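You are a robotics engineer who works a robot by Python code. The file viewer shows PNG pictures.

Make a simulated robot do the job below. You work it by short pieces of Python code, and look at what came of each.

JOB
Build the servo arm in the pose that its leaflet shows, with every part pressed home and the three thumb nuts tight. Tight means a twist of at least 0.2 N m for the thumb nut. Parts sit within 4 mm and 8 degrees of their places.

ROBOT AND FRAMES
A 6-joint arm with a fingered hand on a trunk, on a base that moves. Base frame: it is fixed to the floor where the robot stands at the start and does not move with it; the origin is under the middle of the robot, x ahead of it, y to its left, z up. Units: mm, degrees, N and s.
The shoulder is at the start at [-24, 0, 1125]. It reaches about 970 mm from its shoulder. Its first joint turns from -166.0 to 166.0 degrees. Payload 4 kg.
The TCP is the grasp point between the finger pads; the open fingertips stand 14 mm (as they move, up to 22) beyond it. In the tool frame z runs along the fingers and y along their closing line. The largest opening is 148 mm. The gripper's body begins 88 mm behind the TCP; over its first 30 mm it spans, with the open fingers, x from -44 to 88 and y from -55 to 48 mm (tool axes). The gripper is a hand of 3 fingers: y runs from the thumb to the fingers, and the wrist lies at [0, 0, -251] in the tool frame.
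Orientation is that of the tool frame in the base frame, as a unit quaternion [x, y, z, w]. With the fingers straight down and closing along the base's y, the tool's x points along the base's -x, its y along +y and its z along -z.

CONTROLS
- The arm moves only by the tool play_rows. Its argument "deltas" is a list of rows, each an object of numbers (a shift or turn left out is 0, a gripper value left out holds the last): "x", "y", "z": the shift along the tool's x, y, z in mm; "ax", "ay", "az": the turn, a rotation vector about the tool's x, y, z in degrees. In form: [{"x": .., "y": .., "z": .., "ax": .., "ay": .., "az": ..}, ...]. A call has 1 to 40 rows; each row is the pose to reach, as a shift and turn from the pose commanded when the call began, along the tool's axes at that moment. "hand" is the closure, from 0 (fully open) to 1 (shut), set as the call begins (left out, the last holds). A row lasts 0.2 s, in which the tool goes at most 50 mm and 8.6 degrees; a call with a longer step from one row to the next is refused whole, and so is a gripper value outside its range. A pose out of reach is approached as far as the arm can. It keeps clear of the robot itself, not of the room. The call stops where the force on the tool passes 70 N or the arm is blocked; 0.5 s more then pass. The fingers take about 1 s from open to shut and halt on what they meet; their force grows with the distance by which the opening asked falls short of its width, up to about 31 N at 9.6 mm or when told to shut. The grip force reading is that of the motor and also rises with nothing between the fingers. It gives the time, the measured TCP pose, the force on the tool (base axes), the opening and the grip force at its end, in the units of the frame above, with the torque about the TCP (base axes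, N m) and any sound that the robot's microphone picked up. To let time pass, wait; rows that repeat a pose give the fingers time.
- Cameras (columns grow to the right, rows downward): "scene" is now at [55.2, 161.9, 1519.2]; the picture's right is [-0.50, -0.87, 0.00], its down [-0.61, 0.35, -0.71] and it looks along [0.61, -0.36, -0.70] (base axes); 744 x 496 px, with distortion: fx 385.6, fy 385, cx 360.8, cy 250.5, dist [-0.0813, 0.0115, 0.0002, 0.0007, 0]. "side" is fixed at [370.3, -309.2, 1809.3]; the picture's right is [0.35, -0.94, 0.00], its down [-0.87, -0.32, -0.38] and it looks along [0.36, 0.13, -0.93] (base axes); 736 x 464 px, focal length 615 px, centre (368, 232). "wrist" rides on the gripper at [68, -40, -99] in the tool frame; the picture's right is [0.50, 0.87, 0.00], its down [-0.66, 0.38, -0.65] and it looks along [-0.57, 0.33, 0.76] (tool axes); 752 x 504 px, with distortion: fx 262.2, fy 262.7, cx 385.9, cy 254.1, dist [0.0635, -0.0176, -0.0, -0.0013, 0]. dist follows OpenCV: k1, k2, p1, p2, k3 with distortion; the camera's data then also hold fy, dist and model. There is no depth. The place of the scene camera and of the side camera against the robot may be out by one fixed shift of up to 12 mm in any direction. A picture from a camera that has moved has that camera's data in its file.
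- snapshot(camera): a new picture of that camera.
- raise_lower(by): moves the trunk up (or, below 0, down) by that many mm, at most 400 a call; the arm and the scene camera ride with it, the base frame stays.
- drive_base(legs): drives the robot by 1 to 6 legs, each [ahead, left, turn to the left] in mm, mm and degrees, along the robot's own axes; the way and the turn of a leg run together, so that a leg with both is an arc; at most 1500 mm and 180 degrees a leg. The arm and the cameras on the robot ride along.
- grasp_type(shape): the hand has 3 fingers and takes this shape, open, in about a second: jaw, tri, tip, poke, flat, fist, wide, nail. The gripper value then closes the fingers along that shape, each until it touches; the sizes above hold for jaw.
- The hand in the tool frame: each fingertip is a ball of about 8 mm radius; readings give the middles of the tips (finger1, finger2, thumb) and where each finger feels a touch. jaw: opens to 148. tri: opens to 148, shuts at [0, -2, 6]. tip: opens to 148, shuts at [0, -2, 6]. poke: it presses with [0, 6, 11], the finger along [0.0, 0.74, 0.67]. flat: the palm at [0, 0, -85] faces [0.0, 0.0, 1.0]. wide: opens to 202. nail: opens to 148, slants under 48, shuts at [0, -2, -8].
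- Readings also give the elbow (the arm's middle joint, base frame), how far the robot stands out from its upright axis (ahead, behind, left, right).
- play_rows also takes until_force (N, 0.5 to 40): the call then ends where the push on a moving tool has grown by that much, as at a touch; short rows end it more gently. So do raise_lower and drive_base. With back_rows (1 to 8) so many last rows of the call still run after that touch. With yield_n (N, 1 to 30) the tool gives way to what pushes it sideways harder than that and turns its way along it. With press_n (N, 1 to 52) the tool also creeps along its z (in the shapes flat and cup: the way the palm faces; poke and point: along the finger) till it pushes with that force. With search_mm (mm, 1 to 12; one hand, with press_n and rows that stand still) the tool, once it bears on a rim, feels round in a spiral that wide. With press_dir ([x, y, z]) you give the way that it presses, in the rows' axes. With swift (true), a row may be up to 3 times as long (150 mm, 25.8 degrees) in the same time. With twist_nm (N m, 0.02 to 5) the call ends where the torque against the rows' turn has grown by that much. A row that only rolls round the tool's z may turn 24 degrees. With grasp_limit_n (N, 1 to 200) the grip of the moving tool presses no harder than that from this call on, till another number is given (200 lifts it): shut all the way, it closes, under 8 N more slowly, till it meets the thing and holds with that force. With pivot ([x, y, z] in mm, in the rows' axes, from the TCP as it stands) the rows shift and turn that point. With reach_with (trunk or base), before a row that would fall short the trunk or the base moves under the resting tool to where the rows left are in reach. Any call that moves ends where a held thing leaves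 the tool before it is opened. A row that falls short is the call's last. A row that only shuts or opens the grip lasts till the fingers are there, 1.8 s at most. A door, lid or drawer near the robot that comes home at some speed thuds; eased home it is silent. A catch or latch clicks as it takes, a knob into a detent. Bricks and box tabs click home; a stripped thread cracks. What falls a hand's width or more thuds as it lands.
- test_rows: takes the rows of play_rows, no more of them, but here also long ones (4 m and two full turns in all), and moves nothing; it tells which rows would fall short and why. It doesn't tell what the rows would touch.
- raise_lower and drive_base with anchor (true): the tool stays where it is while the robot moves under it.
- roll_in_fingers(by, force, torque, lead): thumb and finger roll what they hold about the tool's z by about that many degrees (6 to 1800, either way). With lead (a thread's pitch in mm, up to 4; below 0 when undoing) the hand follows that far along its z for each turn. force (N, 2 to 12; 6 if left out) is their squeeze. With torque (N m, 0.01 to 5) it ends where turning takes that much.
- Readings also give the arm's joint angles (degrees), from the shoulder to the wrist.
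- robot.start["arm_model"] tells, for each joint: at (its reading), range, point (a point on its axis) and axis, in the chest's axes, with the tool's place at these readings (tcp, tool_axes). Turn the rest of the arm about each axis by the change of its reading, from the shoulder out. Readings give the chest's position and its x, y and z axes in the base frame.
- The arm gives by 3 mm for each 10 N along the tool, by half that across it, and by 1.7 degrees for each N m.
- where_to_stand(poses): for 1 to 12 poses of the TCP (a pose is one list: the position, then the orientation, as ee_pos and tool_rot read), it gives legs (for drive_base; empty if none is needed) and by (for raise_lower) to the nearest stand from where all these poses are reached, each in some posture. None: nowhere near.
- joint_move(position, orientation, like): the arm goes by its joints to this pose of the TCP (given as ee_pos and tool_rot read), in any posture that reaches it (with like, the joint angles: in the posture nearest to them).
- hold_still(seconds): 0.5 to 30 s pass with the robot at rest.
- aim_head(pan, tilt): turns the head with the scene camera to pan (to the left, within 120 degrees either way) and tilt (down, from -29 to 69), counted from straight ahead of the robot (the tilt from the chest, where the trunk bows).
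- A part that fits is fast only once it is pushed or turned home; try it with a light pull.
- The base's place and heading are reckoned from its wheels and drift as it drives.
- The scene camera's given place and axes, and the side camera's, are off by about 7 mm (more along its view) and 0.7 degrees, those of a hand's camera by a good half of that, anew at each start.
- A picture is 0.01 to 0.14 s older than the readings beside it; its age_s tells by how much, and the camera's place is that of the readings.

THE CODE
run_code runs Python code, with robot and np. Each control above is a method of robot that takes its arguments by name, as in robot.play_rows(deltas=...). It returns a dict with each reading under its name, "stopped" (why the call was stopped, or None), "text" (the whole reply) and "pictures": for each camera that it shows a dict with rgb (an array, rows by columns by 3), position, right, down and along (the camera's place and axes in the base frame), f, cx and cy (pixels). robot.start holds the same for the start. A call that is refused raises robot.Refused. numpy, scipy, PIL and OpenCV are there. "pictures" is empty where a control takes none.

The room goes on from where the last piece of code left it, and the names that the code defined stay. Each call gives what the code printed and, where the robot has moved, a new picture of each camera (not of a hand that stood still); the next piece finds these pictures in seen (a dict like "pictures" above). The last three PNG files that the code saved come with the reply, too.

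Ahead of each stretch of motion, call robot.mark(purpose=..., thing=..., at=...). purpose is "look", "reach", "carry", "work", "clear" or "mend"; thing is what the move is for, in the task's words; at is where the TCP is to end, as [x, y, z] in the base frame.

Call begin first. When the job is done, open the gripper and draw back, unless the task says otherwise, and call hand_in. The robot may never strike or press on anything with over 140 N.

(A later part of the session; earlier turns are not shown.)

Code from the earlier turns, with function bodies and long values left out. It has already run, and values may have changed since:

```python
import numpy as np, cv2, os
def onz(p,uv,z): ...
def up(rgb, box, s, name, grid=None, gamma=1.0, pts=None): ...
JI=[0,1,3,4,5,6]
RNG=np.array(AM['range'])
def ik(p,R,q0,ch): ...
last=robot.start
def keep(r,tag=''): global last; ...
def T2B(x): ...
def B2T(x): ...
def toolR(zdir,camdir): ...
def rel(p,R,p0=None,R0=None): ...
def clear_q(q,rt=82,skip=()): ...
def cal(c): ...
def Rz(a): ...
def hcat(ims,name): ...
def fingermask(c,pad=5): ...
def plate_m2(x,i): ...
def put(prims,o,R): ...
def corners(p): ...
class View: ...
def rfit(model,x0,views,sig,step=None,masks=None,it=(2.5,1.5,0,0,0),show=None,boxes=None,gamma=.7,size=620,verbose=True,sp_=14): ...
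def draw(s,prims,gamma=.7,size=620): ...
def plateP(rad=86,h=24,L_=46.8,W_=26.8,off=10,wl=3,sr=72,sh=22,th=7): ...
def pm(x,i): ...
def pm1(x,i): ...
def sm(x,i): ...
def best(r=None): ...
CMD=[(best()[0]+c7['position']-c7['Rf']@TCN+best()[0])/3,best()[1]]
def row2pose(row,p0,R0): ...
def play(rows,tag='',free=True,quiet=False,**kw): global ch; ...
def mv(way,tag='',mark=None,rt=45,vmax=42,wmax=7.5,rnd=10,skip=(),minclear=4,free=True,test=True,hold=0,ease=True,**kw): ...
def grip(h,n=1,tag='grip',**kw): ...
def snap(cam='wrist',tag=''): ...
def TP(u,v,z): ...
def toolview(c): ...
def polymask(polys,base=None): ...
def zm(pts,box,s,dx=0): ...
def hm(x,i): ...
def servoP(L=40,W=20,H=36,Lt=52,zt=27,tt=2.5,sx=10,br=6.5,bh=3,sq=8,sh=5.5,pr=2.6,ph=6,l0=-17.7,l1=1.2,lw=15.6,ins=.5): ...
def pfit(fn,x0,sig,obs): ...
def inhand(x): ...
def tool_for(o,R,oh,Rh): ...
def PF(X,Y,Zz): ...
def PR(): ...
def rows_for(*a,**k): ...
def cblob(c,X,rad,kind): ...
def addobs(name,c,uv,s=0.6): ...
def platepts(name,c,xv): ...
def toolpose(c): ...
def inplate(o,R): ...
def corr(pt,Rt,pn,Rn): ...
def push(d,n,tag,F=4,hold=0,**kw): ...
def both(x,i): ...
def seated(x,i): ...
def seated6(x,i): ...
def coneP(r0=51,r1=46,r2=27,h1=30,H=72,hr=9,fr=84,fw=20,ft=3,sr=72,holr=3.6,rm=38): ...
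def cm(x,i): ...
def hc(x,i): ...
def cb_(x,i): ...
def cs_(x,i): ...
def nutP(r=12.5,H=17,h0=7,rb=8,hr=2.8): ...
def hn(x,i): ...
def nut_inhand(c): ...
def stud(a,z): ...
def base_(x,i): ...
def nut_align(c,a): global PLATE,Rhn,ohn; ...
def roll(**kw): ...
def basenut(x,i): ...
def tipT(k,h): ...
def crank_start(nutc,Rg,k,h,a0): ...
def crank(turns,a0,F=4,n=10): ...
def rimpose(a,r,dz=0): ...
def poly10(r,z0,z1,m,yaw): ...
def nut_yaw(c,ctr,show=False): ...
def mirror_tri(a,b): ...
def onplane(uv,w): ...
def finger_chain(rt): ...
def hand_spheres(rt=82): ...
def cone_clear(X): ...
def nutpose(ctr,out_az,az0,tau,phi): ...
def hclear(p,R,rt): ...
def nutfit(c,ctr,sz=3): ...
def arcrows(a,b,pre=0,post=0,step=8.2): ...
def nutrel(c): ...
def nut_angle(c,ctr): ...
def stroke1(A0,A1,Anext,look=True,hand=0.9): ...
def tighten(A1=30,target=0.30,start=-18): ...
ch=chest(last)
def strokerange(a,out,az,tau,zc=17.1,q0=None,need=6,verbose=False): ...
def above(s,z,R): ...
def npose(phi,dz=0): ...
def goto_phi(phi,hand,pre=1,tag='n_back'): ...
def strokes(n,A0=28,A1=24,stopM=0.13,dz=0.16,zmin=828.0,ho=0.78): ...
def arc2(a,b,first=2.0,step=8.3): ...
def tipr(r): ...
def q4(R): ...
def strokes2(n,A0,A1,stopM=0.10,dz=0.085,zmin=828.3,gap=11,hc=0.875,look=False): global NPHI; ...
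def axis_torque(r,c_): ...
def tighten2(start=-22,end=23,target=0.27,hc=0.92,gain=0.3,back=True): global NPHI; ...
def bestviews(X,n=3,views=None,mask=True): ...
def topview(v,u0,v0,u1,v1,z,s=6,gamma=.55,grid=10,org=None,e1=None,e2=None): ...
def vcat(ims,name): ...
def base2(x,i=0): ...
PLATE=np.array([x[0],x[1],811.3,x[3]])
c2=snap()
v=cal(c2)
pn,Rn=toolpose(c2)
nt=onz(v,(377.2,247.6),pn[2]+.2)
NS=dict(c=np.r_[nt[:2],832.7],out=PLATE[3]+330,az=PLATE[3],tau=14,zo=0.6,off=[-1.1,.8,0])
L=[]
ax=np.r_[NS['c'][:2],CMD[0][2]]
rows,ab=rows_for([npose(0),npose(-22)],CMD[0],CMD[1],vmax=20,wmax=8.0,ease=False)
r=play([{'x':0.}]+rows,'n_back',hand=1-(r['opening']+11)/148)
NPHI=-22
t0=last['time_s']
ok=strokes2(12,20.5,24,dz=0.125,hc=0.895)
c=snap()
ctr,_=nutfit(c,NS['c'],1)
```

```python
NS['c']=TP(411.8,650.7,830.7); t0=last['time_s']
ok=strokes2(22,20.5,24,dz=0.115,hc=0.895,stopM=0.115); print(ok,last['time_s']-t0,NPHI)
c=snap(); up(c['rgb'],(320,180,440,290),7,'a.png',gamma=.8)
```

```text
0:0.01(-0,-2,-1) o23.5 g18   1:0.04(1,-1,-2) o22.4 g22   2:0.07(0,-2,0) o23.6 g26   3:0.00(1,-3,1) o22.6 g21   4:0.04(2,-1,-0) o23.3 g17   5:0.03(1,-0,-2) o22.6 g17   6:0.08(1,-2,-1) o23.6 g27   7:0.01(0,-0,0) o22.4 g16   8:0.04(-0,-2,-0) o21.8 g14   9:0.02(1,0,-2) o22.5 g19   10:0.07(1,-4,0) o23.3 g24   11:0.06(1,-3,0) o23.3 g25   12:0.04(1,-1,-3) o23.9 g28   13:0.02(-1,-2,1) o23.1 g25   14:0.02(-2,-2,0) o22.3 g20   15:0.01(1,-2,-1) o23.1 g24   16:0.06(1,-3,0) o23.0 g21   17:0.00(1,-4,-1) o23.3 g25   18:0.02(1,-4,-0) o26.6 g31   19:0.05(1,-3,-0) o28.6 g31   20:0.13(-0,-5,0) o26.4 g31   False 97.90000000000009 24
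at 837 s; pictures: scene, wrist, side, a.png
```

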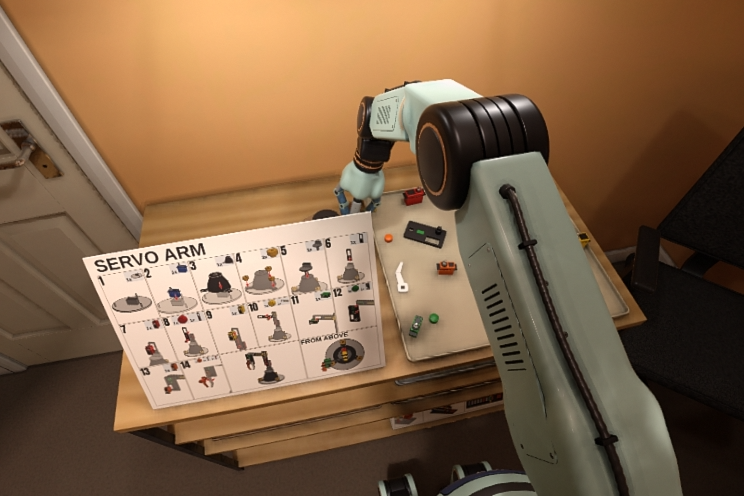

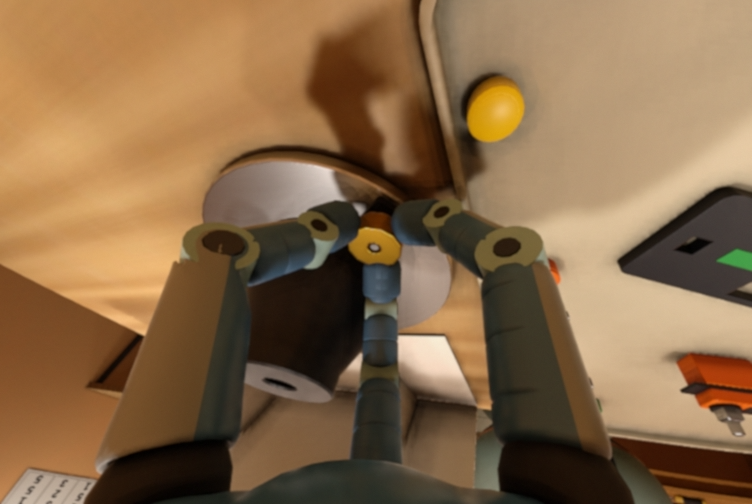

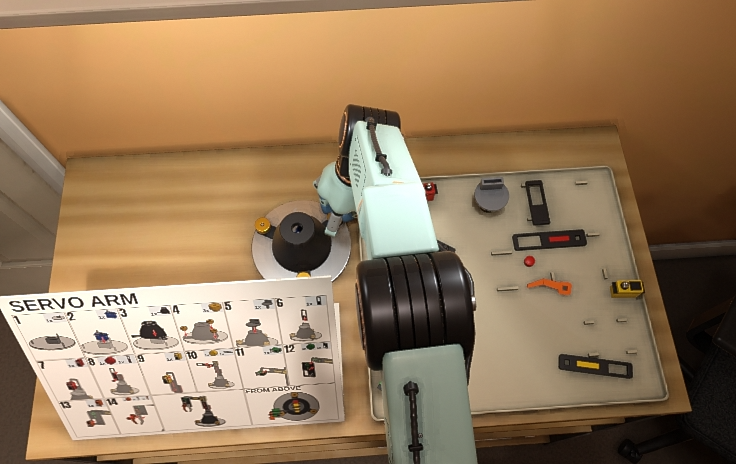

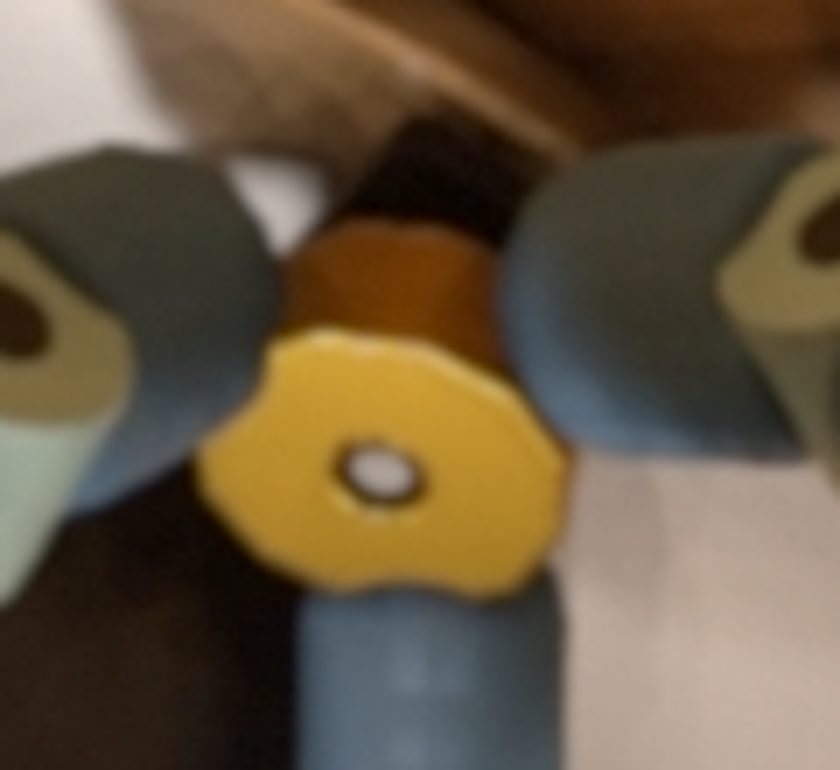

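```python
NS['c']=TP(411.7,650.3,828.3); NS['zo']=0.2
M,a0=tighten2(start=-20,end=20,target=0.27); print(a0)
c=snap(); up(c['rgb'],(320,180,440,290),7,'a.png',gamma=.8)
```

```text
-12: 0.06 [-2. -4. -1.]    -4: 0.01 [-2. -2. -0.]    4: 0.07 [0. 0. 0.]    12: 0.12 [ 2.  1. -3.]    20: 0.20 [ 4.  2. -3.]    
 [[14.0, 7.1, 3.2], [-17.9, 8.6, 5.4], [-0.5, -17.2, 3.4]] [[10.3, 5.5, 4.2], [-13.4, 5.5, 4.5], [-1.3, -12.5, 2.7]] 26.2 30.8 shift [ 0.36 -0.63  0.  ]
23.893569081317025
at 845 s; pictures: scene, wrist, side, a.png
```

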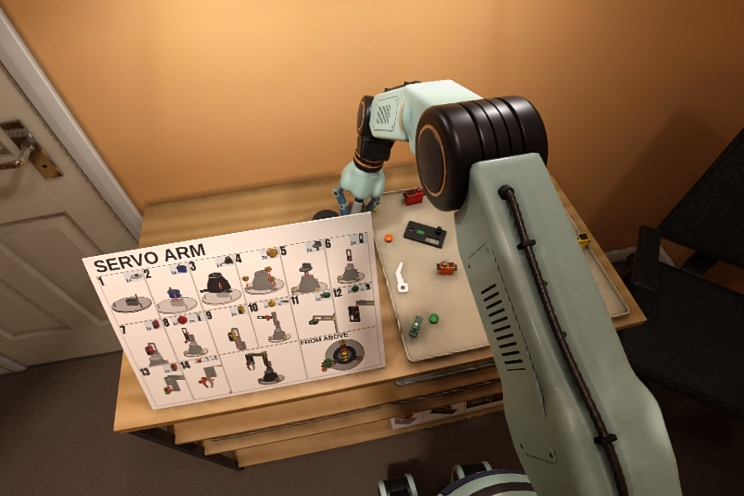

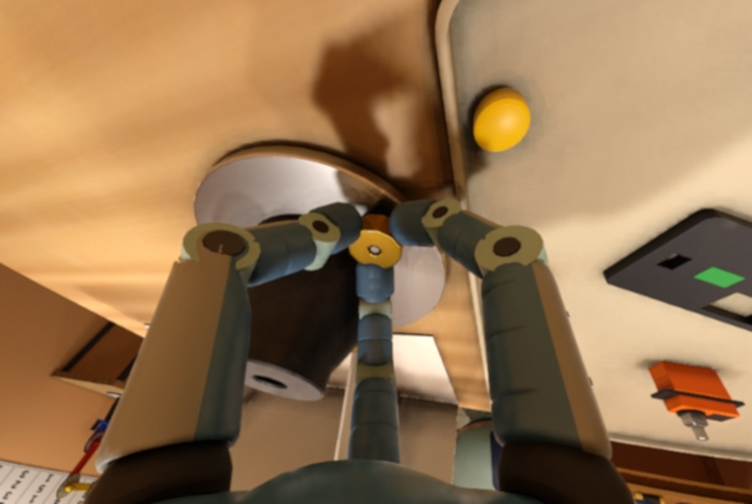

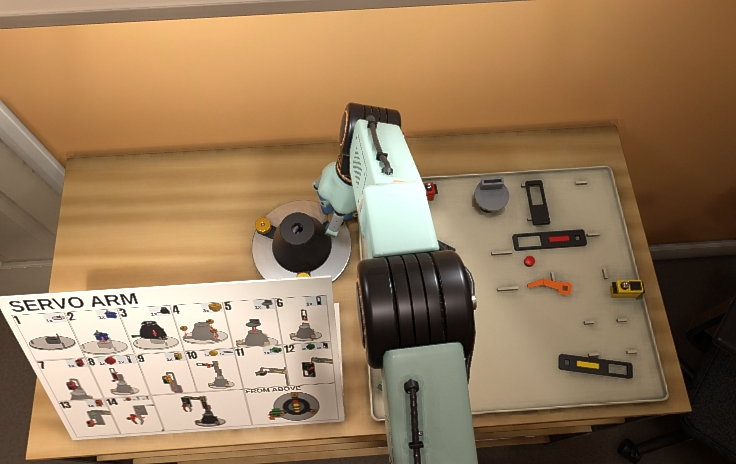

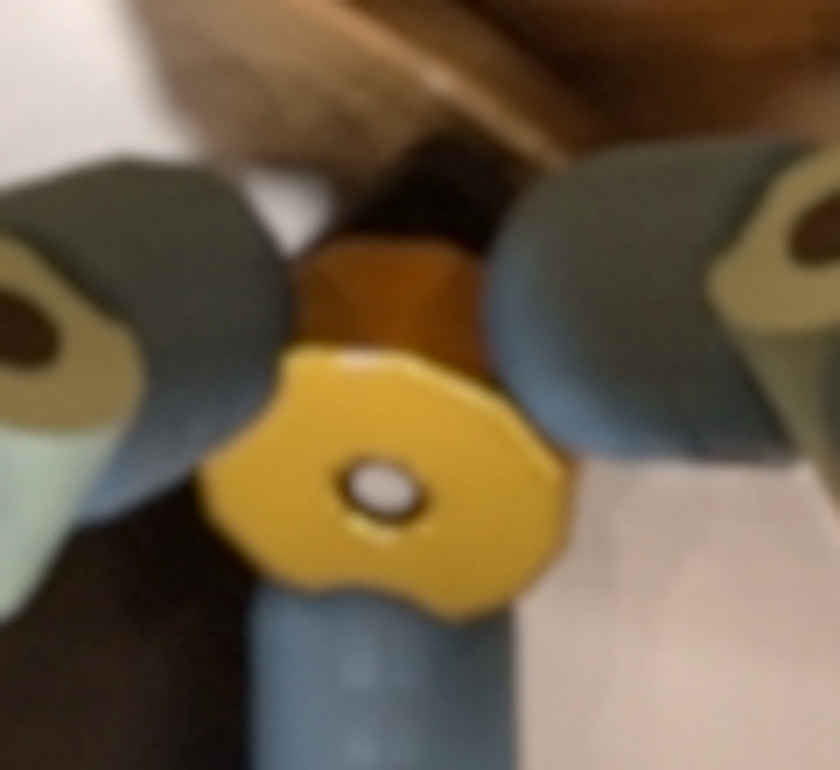

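```python
NS['c']=TP(411.9,650.3,828.5); NS['zo']=0.4
M,a0=tighten2(start=-20,end=20,target=0.275); print(a0)
c=snap(); up(c['rgb'],(320,180,440,290),7,'a.png',gamma=.8)
```

```text
-12: 0.01 [ 7.  2. 13.]    -4: 0.00 [ 1. -0. 15.]    4: 0.00 [ 1.  2. 20.]    12: 0.08 [ 2.  5. 20.]    20: 0.06 [ 3.  7. 21.]    
 [[13.6, 5.4, 6.3], [-9.4, 6.2, 3.5], [-0.3, -14.0, 6.4]] [None, [-4.6, 8.7, 13.6], None] 12.4 0.1 shift [2.87 3.24 0.  ]
13.341312681308745
at 851 s; pictures: scene, wrist, side, a.png
```

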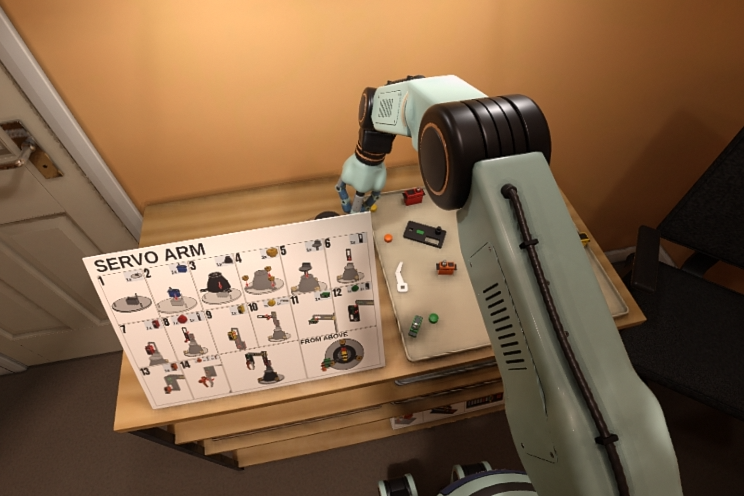

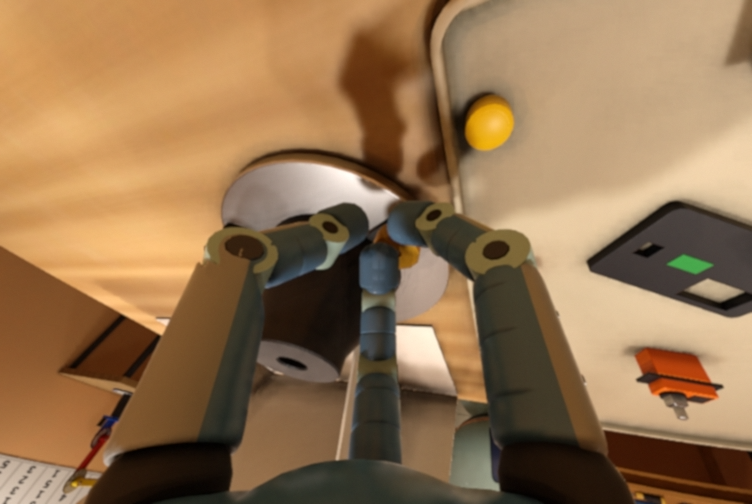

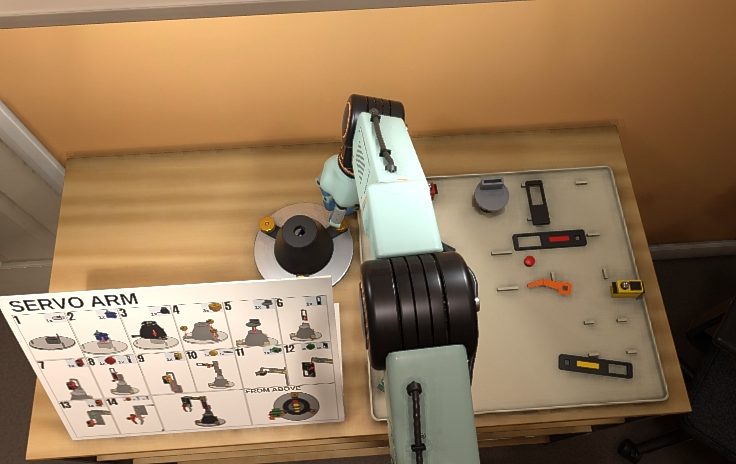

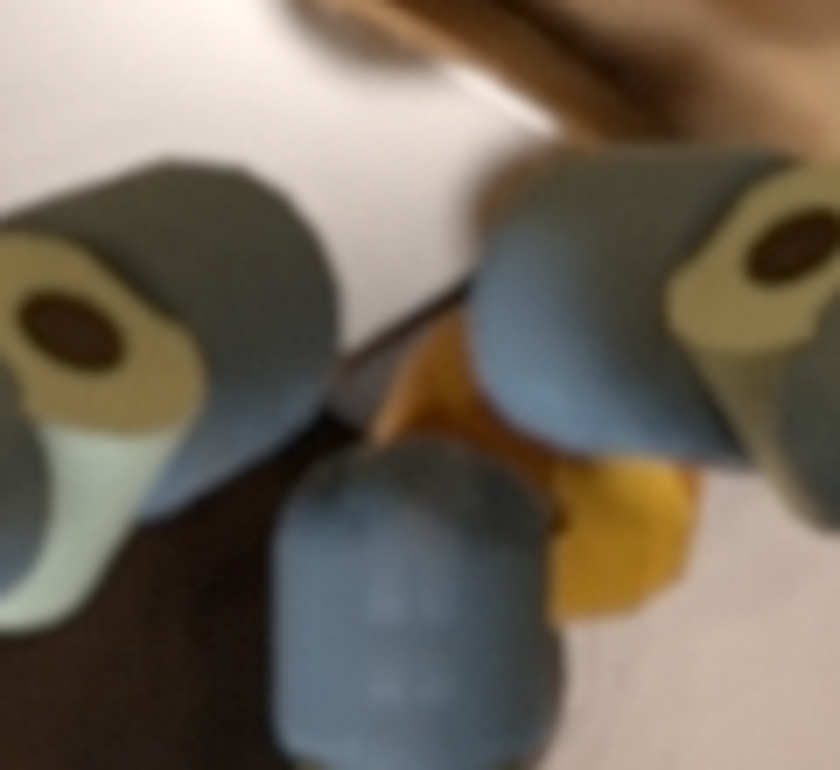

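```python
pb,Rb=best(); p,R=npose(4)
robot.mark(purpose='mend',thing='third thumb nut',at=[float(x) for x in pb-Rb[:,2]*22])
r=play([rel(CMD[0]-Rb[:,2]*z,CMD[1],*CMD) for z in (8,16,22)],'n3_up')
rows,ab=rows_for([(best()[0]+T2B([0,-4,2]),R)],CMD[0],CMD[1],vmax=20,wmax=8.0,ease=False)
r=play(rows,'n3_open',hand=0.745); print(tipr(r),r.get('touch'))
c=snap(); NUTS=[90,210,330]
x=rfit(base2,PLATE+[5,-3,0,0],[cal(c)],[5,5,.3,3],masks=[fingermask(c,4)],it=(3,2,1,.5,0,0),show='a.png')
PLATE=np.array([x[0],x[1],811.3,x[3]]); ctr,_=nutfit(c,stud(330,17.1),.5); print(B2T(stud(330,17.1)))
```

```text
[n3_up] t=852.3 T [422.21 654.99 852.86] dev [ 1.35  0.55 -2.59] F(T) [ 0.5 -0.3  0.1] M(T) [0.02 0.   0.04] open 11.9 grip 0.1 q [ -5  56  60  15  60 132]
[n3_open] t=853.1 T [423.11 651.06 851.79] dev [ 0.9   0.06 -3.08] F(T) [0.  0.8 1.5] M(T) [ 0.03 -0.04  0.03] open 37.3 grip 0.0 q [ -6  58  55  13  66 118]
[26.86 27.2  27.  ] None
fit [355.75 608.5  811.39  57.34] 
   +- [0.04 0.04 0.05 0.05] res [11.6] last step 0.16
fit [419.3  640.23 829.46] 
   +- [0.11 0.2  0.22] res [10.2] last step 0.19
[419.71 641.57 828.4 ]
at 853 s; pictures: scene, wrist, side, a.png
```

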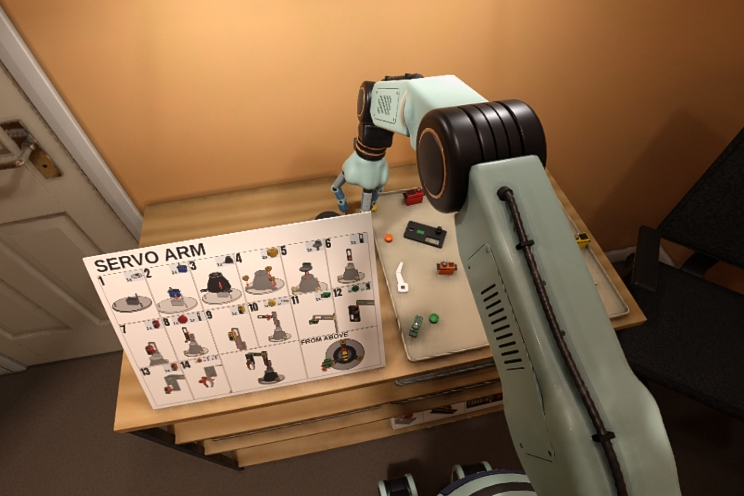

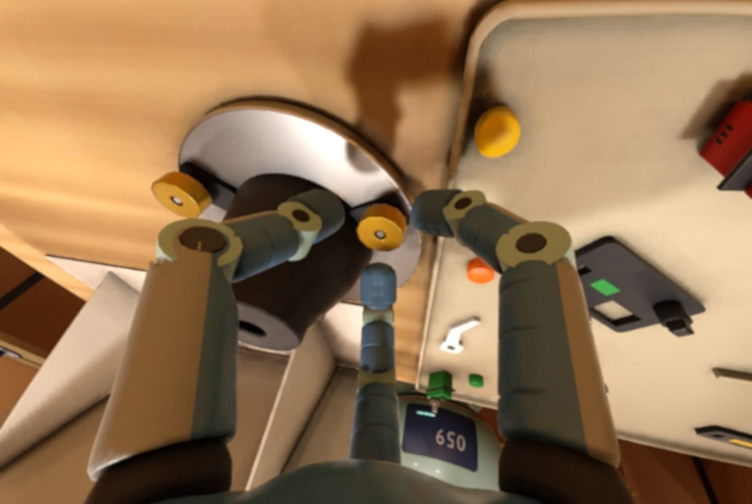

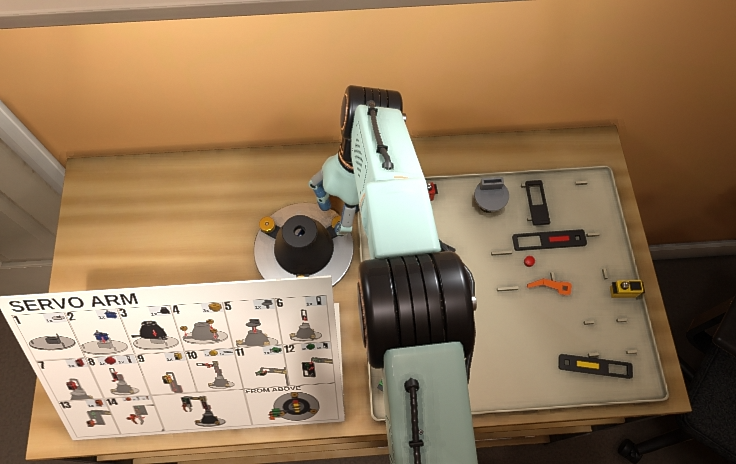

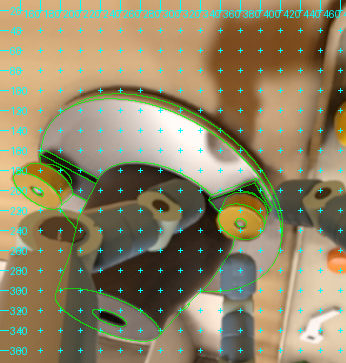

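```python
NS=dict(c=TP(419.6,641.1,828.4),out=PLATE[3]+330,az=PLATE[3],tau=12.5,zo=-1.2,off=[-1.1,.8,0])
print([(ph,round(float(hclear(*npose(ph),19)),1),round(float(hclear(*npose(ph),26)),1)) for ph in (-20,-18,-16,16,18,20)])
p,R=npose(0)
mv([(p-R[:,2]*16,R),(npose(-6)[0]+[0,0,2],npose(-6)[1]),npose(-17)],'n3_at',mark=('mend','third thumb nut'),rt=26,skip=('cone','table'),vmax=12,rnd=0,hold=1); NPHI=-17; print(tipr(last),last.get('touch'))
c=snap(); ctr,_=nutfit(c,NS['c'],.5); pn,Rn=toolpose(c); print('nut in tool',Rn.T@(ctr-pn),nut_angle(c,ctr))
```

```text
[(-20, 1.0, -1.6), (-18, 1.8, -0.5), (-16, 2.7, 0.4), (16, 2.8, 0.5), (18, 2.0, -0.5), (20, 1.2, -1.5)]
[n3_at] t=854.5 T [420.89 643.74 830.5 ] dev [ 0.92  0.55 -1.95] F(T) [-0.4 -0.3 -0.6] M(T) [ 0.    0.03 -0.01] open 37.3 grip 0.0 q [ -7  61  54   9  66 105]
[26.86 27.2  27.  ] None
fit [419.06 640.3  828.95] 
   +- [0.06 0.25 0.26] res [8.9] last step 0.06
nut in tool [-3.56 -1.05  3.11] (np.float64(23.371483044818095), np.float64(0.1476376138970175))
at 854 s; pictures: scene, wrist, side
```

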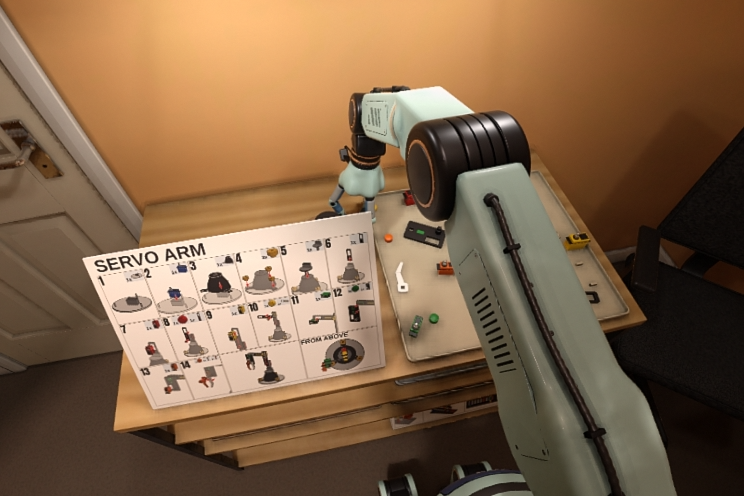

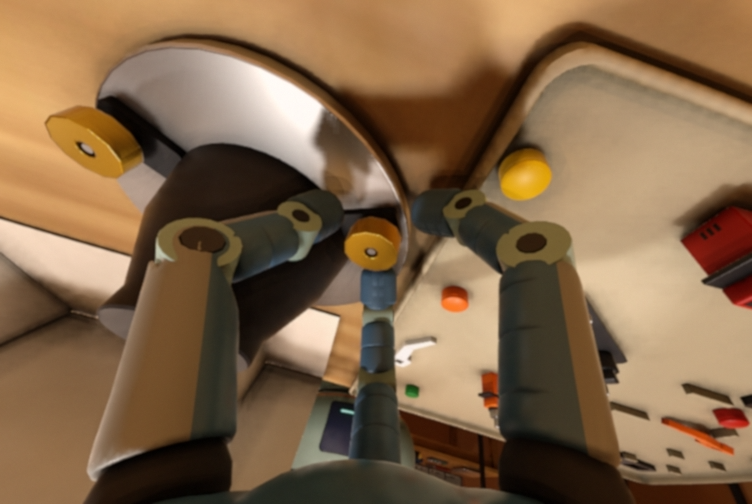

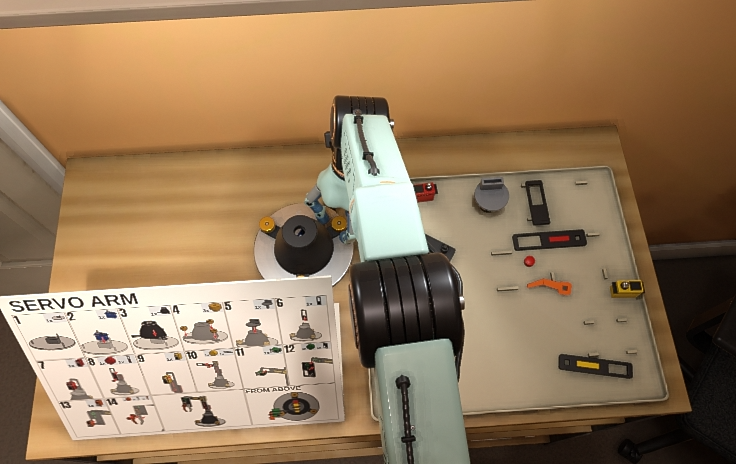

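```python
dd=Rn@(Rn.T@(ctr-pn)-np.array([-1.1,.8,4.0]))*0.85; print(B2T(dd))
NS['c']=NS['c']+(CMD[0]+dd-npose(NPHI)[0]); print(B2T(NS['c']))
r=play([rel(*npose(NPHI),*CMD)],'n3_ctr',free=False)
c=snap(); ctr,_=nutfit(c,ctr,.5); pn,Rn=toolpose(c); e=Rn.T@(ctr-pn); print('nut in tool',e)
def tighten3(end=20,target=0.275,hc=0.915,gain=0.25,axis=None,close=True):
    global NPHI
    c0=NS['c'].copy(); Ms=[]; M=0; first=close
    while NPHI<end:
        st=min(8 if M<0.2 else 4,end-NPHI); kw=dict(hand=hc) if first else {}
        r=play(arcrows(NPHI,NPHI+st,pre=1 if first else 0,step=8.3),'n_tight',free=False,quiet=True,**kw); NPHI+=st; M=axis_torque(r,axis); first=False; Ms.append(M)
        F=np.array(r['wrist_force']); NS['c'][:2]+=gain*F[:2]*max(0,1-1.5/np.linalg.norm(F[:2]))
        print('%d: %.2f'%(NPHI,M),B2T(F).round(0),r['opening'],r.get('heard',''),r['stopped'] or '',end='  ')
        if M>=target+.02 or (len(Ms)>1 and (Ms[-1]+Ms[-2])/2>=target) or 'heard' in r or r['stopped'] or np.linalg.norm(F)>8 or r['opening']<19: break
    print('\n',r['fingertips'],r.get('touch'),r['opening'],r['grip_force'],'shift',B2T(NS['c']-c0)); NS['c']=c0; return M
if np.linalg.norm(e-[-1.1,.8,4.0])<2.2:
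    M=tighten3(axis=ctr)
    c=snap(); up(c['rgb'],(320,180,440,290),7,'a.png',gamma=.8)
```

```text
[-1.91 -1.44  1.3 ]
[417.96 639.83 829.12]
[n3_ctr] t=854.9 T [419.62 642.17 832.37] dev [ 1.29  0.24 -0.8 ] F(T) [-0.3  0.   0.4] M(T) [ 0.02 -0.01 -0.01] open 37.3 grip 0.0 q [ -7  60  54   9  66 105]
fit [418.71 640.33 829.37] 
   +- [0.06 0.25 0.26] res [9.8] last step 0.16
nut in tool [-1.25  0.16  3.76]
-9: 0.04 [ 1. -3.  1.] 25.3    -1: 0.22 [ 1. -4.  0.] 25.8    3: 0.23 [ 2. -1. -3.] 25.8    7: 0.30 [ 3. -1. -2.] 25.6    
 [[12.9, 8.4, 3.6], [-17.4, 8.8, 5.7], [-0.5, -15.9, 3.6]] [[8.3, 8.8, 3.7], [-14.0, 6.2, 4.6], [-0.3, -11.3, 3.5]] 25.6 30.8 shift [ 0.74 -0.95  0.  ]
at 859 s; pictures: scene, wrist, side, a.png
```

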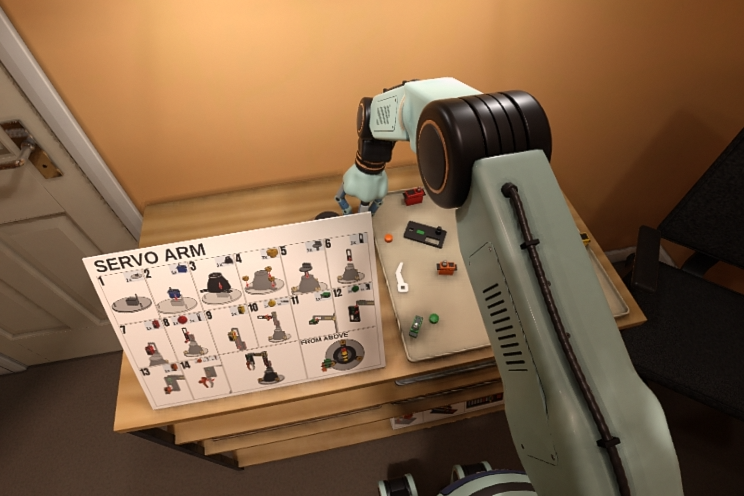

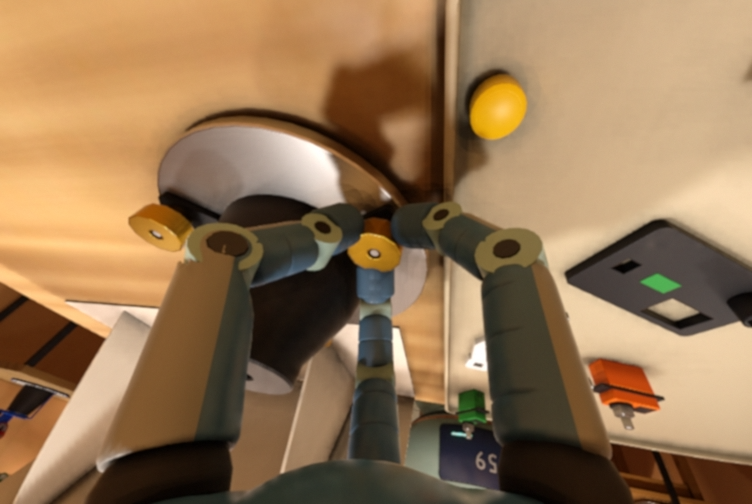

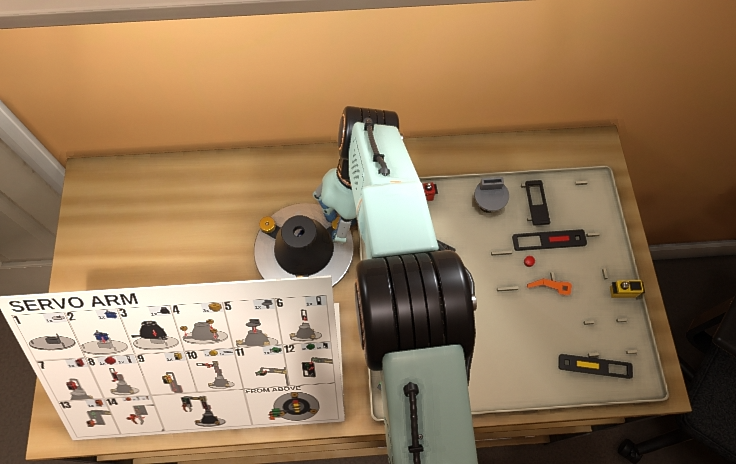

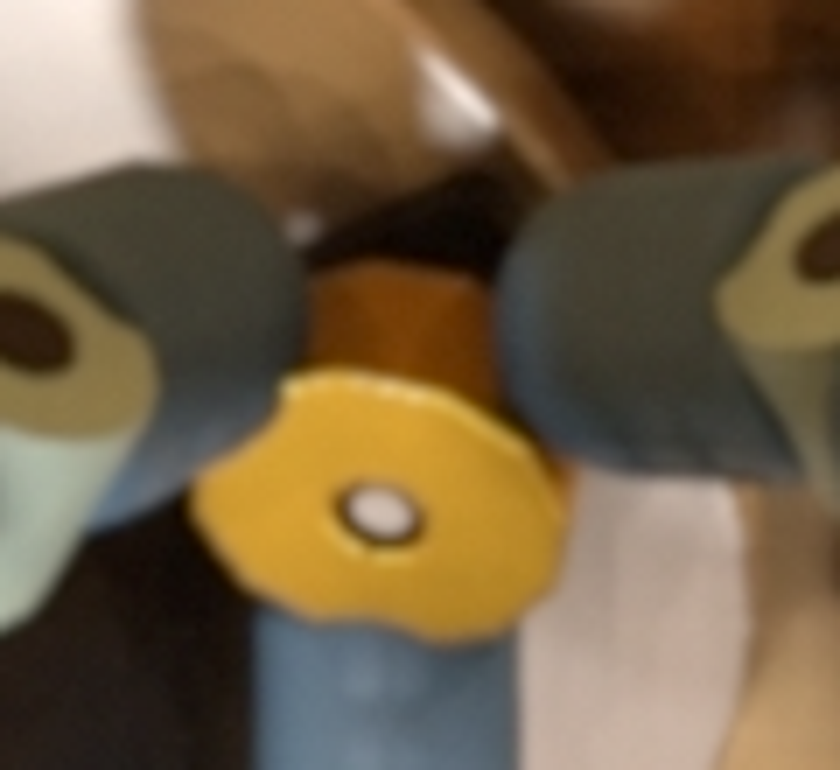

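```python
r=keep(robot.hold_still(seconds=0.5),'n3_hold'); print(r['torque'],r['mean force'],axis_torque(r,ctr))
```

```text
[-0.08, -0.04, 0.26] [0.18, -3.12, -2.93] 0.2556886465776499
at 860 s; pictures: scene, wrist, side
```

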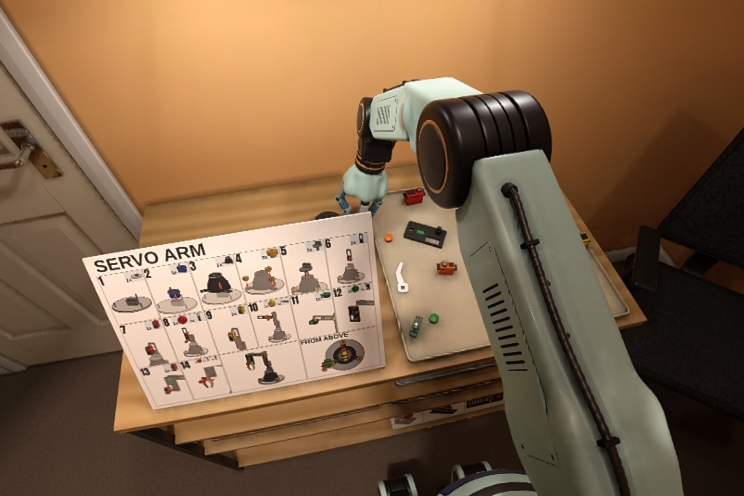

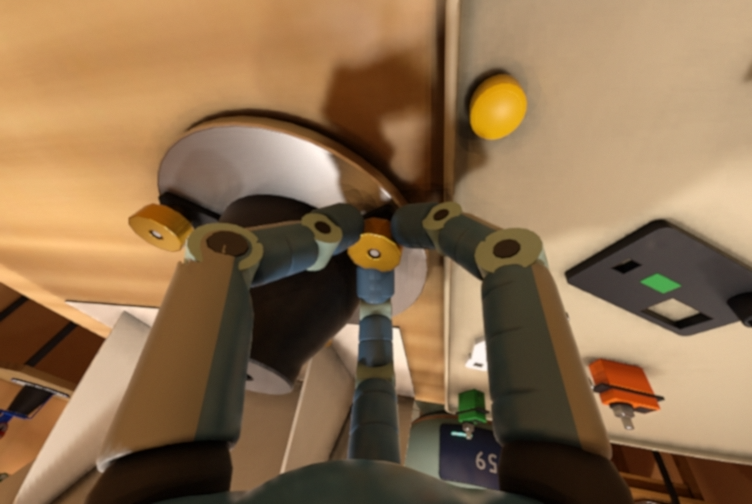

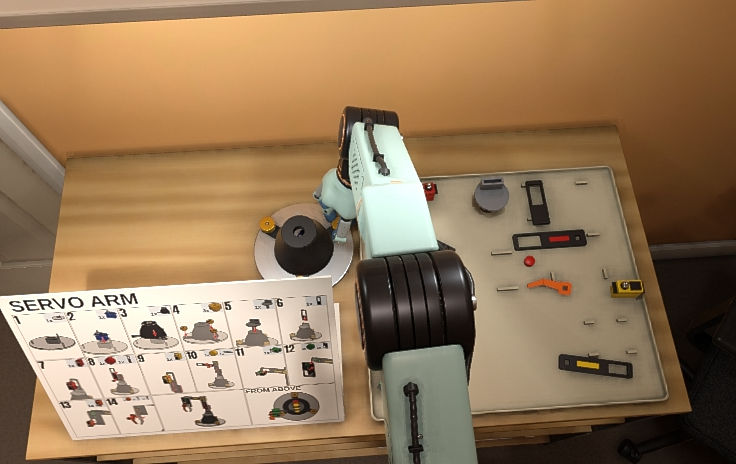

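```python
NS['c']=NS['c']+T2B([1.3,-1.1,-.4])
r=play(arcrows(NPHI,NPHI+4),'n_tight',free=False); NPHI+=4; print(axis_torque(r,ctr),r['fingertips'])
```

```text
[n_tight] t=860.2 T [421.24 640.54 831.44] dev [ 0.66  0.14 -1.32] F(T) [ 1.8 -0.5 -2.7] M(T) [ 0.06 -0.05  0.24] open 25.6 grip 31.0 q [ -6  56  64  14  56 128]
0.23827098750277925 [[12.7, 7.6, 4.2], [-17.4, 8.8, 5.7], [-0.5, -15.9, 3.6]]
at 860 s; pictures: scene, wrist, side
```

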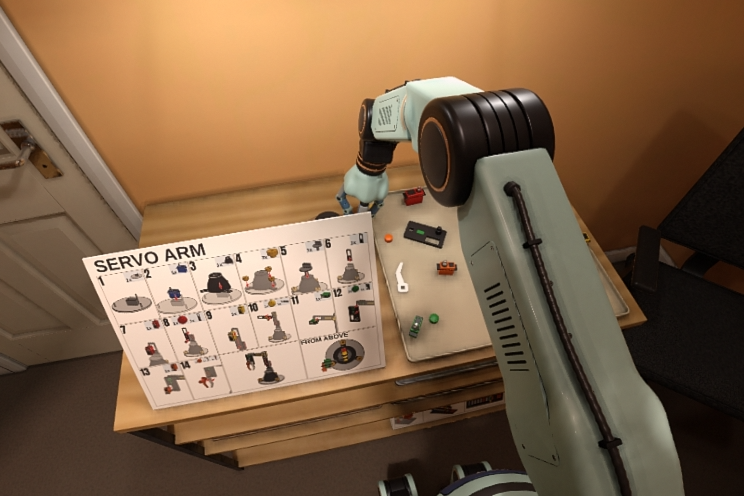

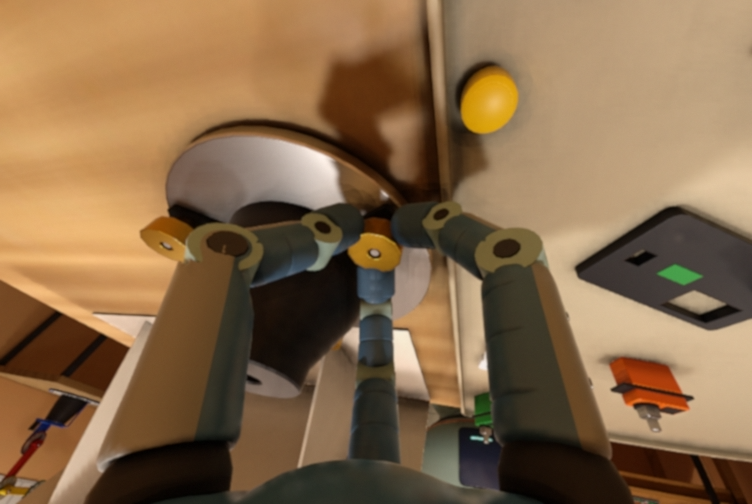

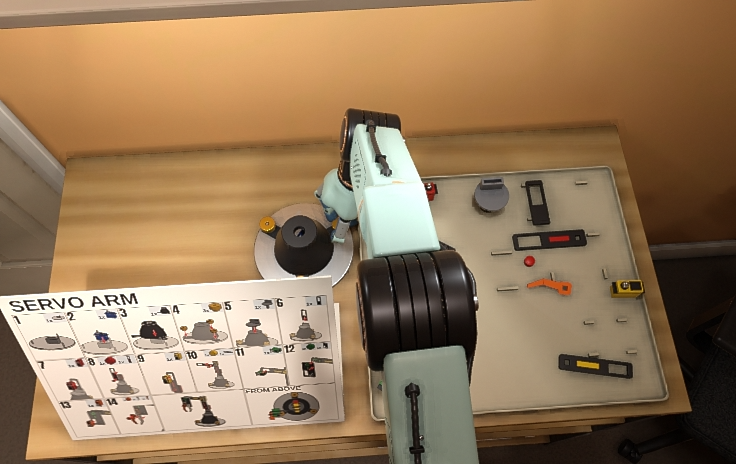

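```python
NS['c']=NS['c']+T2B([.2,0,-.3])
r=play(arcrows(NPHI,NPHI+7),'n_tight',free=False); NPHI+=7; print(axis_torque(r,ctr),r['fingertips'],r.get('touch'))
r=keep(robot.hold_still(seconds=0.5),'n3_hold'); print(r['torque'],B2T(r['mean force']),axis_torque(r,ctr))
c2=snap(); hcat([up(c['rgb'],(335,200,425,290),7,None,gamma=.8),up(c2['rgb'],(335,200,425,290),7,None,gamma=.8)],'a.png')
```

```text
[n_tight] t=860.8 T [421.01 640.36 830.8 ] dev [ 0.04  0.13 -1.66] F(T) [ 1.3 -2.2 -3.4] M(T) [ 0.04 -0.04  0.31] open 25.6 grip 31.8 q [ -6  55  67  14  53 134]
0.3050119940803763 [[12.7, 7.6, 4.2], [-17.4, 8.8, 5.7], [-0.5, -15.9, 3.6]] [[8.7, 6.8, 3.8], [-13.9, 6.7, 4.8], [-0.8, -10.8, 3.6]]
[-0.05, -0.06, 0.34] [ 1.5  -1.79 -3.56] 0.33619548398815013
at 861 s; pictures: scene, wrist, side, a.png
```

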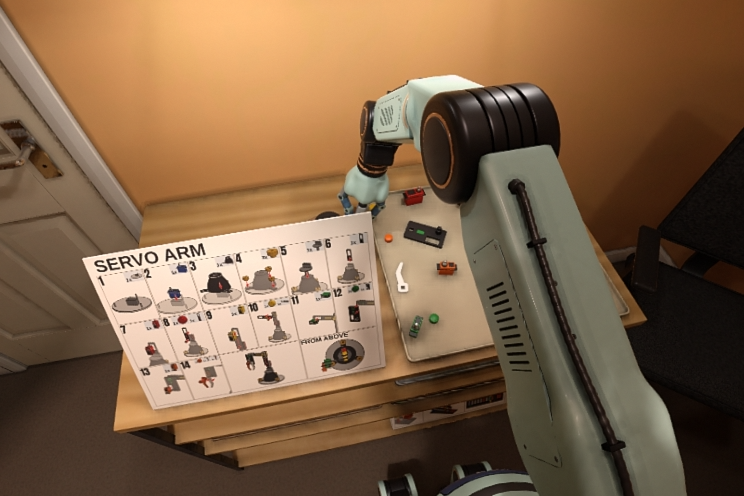

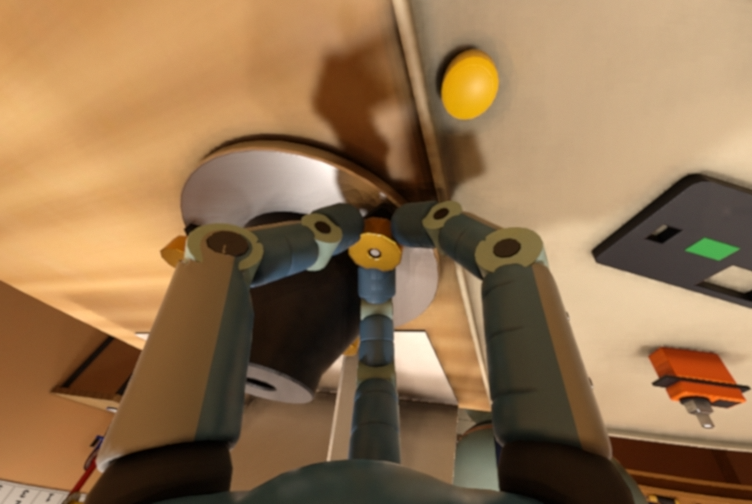

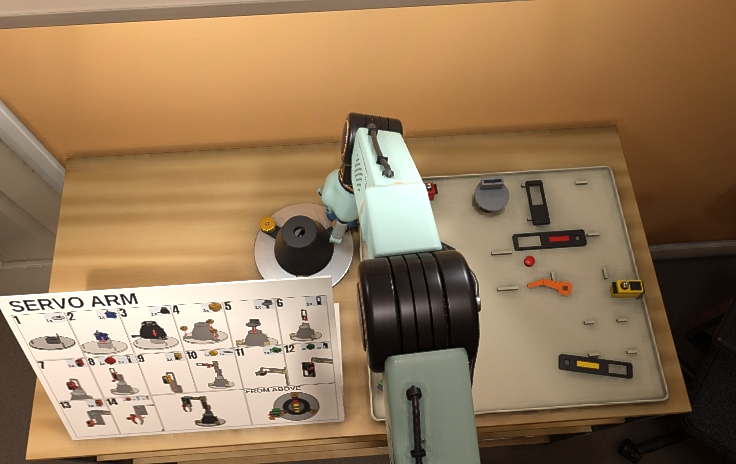

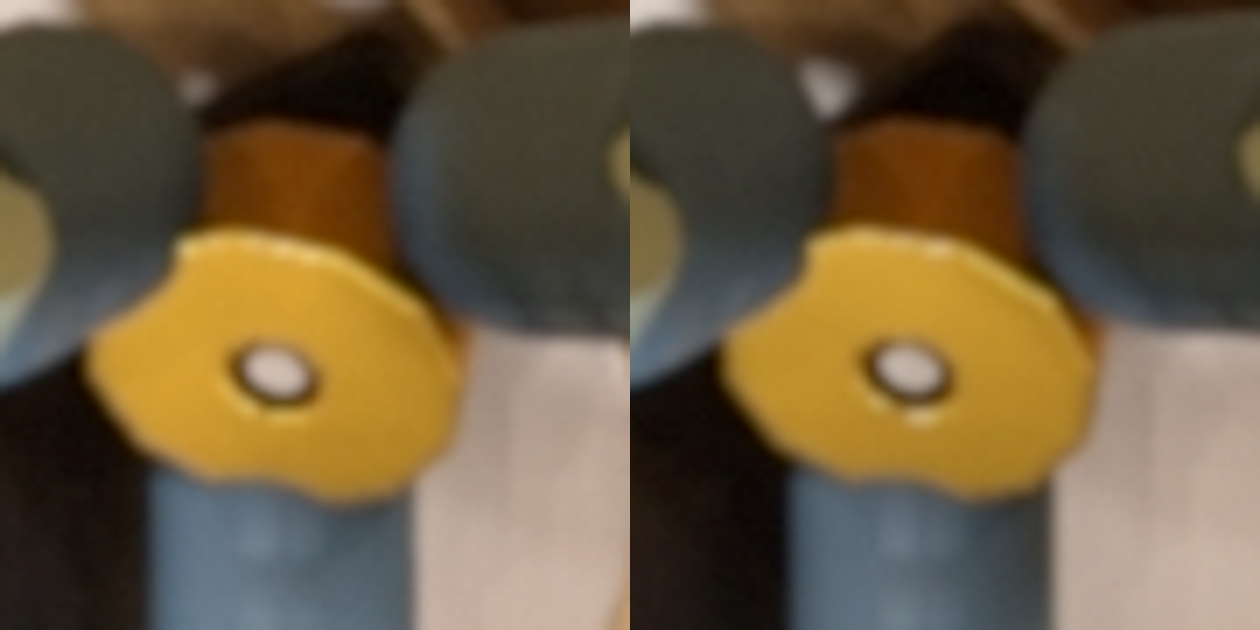

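```python
p,R=npose(4)
robot.mark(purpose='clear',thing='third thumb nut',at=[float(x) for x in p-R[:,2]*62])
ab=[npose(12),npose(8,3),(p-R[:,2]*16,R),(p-R[:,2]*38,R),(p-R[:,2]*62,R)]
r=play([{'x':0.}]+[rel(a,b,*CMD) for a,b in ab],'n3_off',hand=0.72)
c=snap(); x=rfit(base2,PLATE,[cal(c)],[2,2,.3,1],masks=[fingermask(c,4)],it=(1,.5,0,0)); PLATE=np.array([x[0],x[1],811.3,x[3]])
# reach check for the side poses at candidate final places
sv=PLATE.copy()
for ctr_,yaw in (((352,650),90),((352,665),90),((352,650),80)):
    PLATE=np.array([*ctr_,811.3,yaw]); out=[]
    for X,Y,Z_ in ((0,-5,150),(0,-20,250),(-90,-40,250),(-101,-60,190),(0,-60,150)):
        R=toolR(PR()[:,1],[0,0,1]); q,e=ik(PF(X,Y,Z_),R,[5,55,0,70,70,90,0],ch); cl=clear_q(q,30,skip=('cone',))
        out.append((round(e),q[JI].round().astype(int).tolist(),{k[0]:round(v_[0]) for k,v_ in cl.items()}))
    print(ctr_,yaw); [print('   ',o) for o in out]
PLATE=sv; print(RNG)
```

```text
[n3_off] t=864.2 T [433.51 646.37 891.93] dev [ 0.62  0.49 -1.07] F(T) [-0.1  0.5  0. ] M(T) [-0.04 -0.   -0.02] open 42.5 grip 0.0 q [ -5  53  60  12  65 123]
fit [355.96 607.89 811.39  55.95] 
   +- [0.04 0.03 0.05 0.04] res [13.0] last step 0.2
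(352, 650) 90
    (0, [6, 70, 56, 84, 97, -14], {'l': 127, 't': 94, 'w': 123})
    (0, [7, 58, 62, 84, 99, -8], {'l': 125, 't': 194, 'w': 123})
    (0, [11, 47, 87, 80, 100, -23], {'l': 44, 't': 194, 'w': 213})
    (0, [13, 54, 86, 77, 100, -29], {'l': 51, 't': 134, 'w': 224})
    (0, [10, 72, 51, 82, 101, -12], {'l': 151, 't': 94, 'w': 123})
(352, 665) 90
    (0, [5, 72, 50, 85, 97, -10], {'l': 122, 't': 94, 'w': 108})
    (0, [7, 61, 56, 85, 99, -5], {'l': 139, 't': 194, 'w': 108})
    (0, [10, 49, 84, 80, 100, -21], {'l': 58, 't': 194, 'w': 198})
    (0, [12, 55, 83, 78, 100, -26], {'l': 63, 't': 134, 'w': 209})
    (0, [10, 75, 44, 83, 101, -7], {'l': 142, 't': 94, 'w': 108})
(352, 650) 80
    (0, [6, 63, 72, 91, 90, -23], {'l': 130, 't': 94, 'w': 134})
    (0, [7, 51, 77, 90, 91, -16], {'l': 114, 't': 194, 'w': 137})
    (0, [10, 42, 100, 88, 93, -30], {'l': 28, 't': 194, 'w': 229})
    (0, [12, 49, 100, 86, 94, -36], {'l': 30, 't': 134, 'w': 243})
    (0, [11, 63, 71, 87, 94, -22], {'l': 134, 't': 94, 'w': 144})
[[-164.  164.]
 [ -84.  118.]
 [   0.    0.]
 [   2.  147.]
 [-164.  164.]
 [-115.  115.]
 [-172.  172.]]
at 864 s; pictures: scene, wrist, side
```

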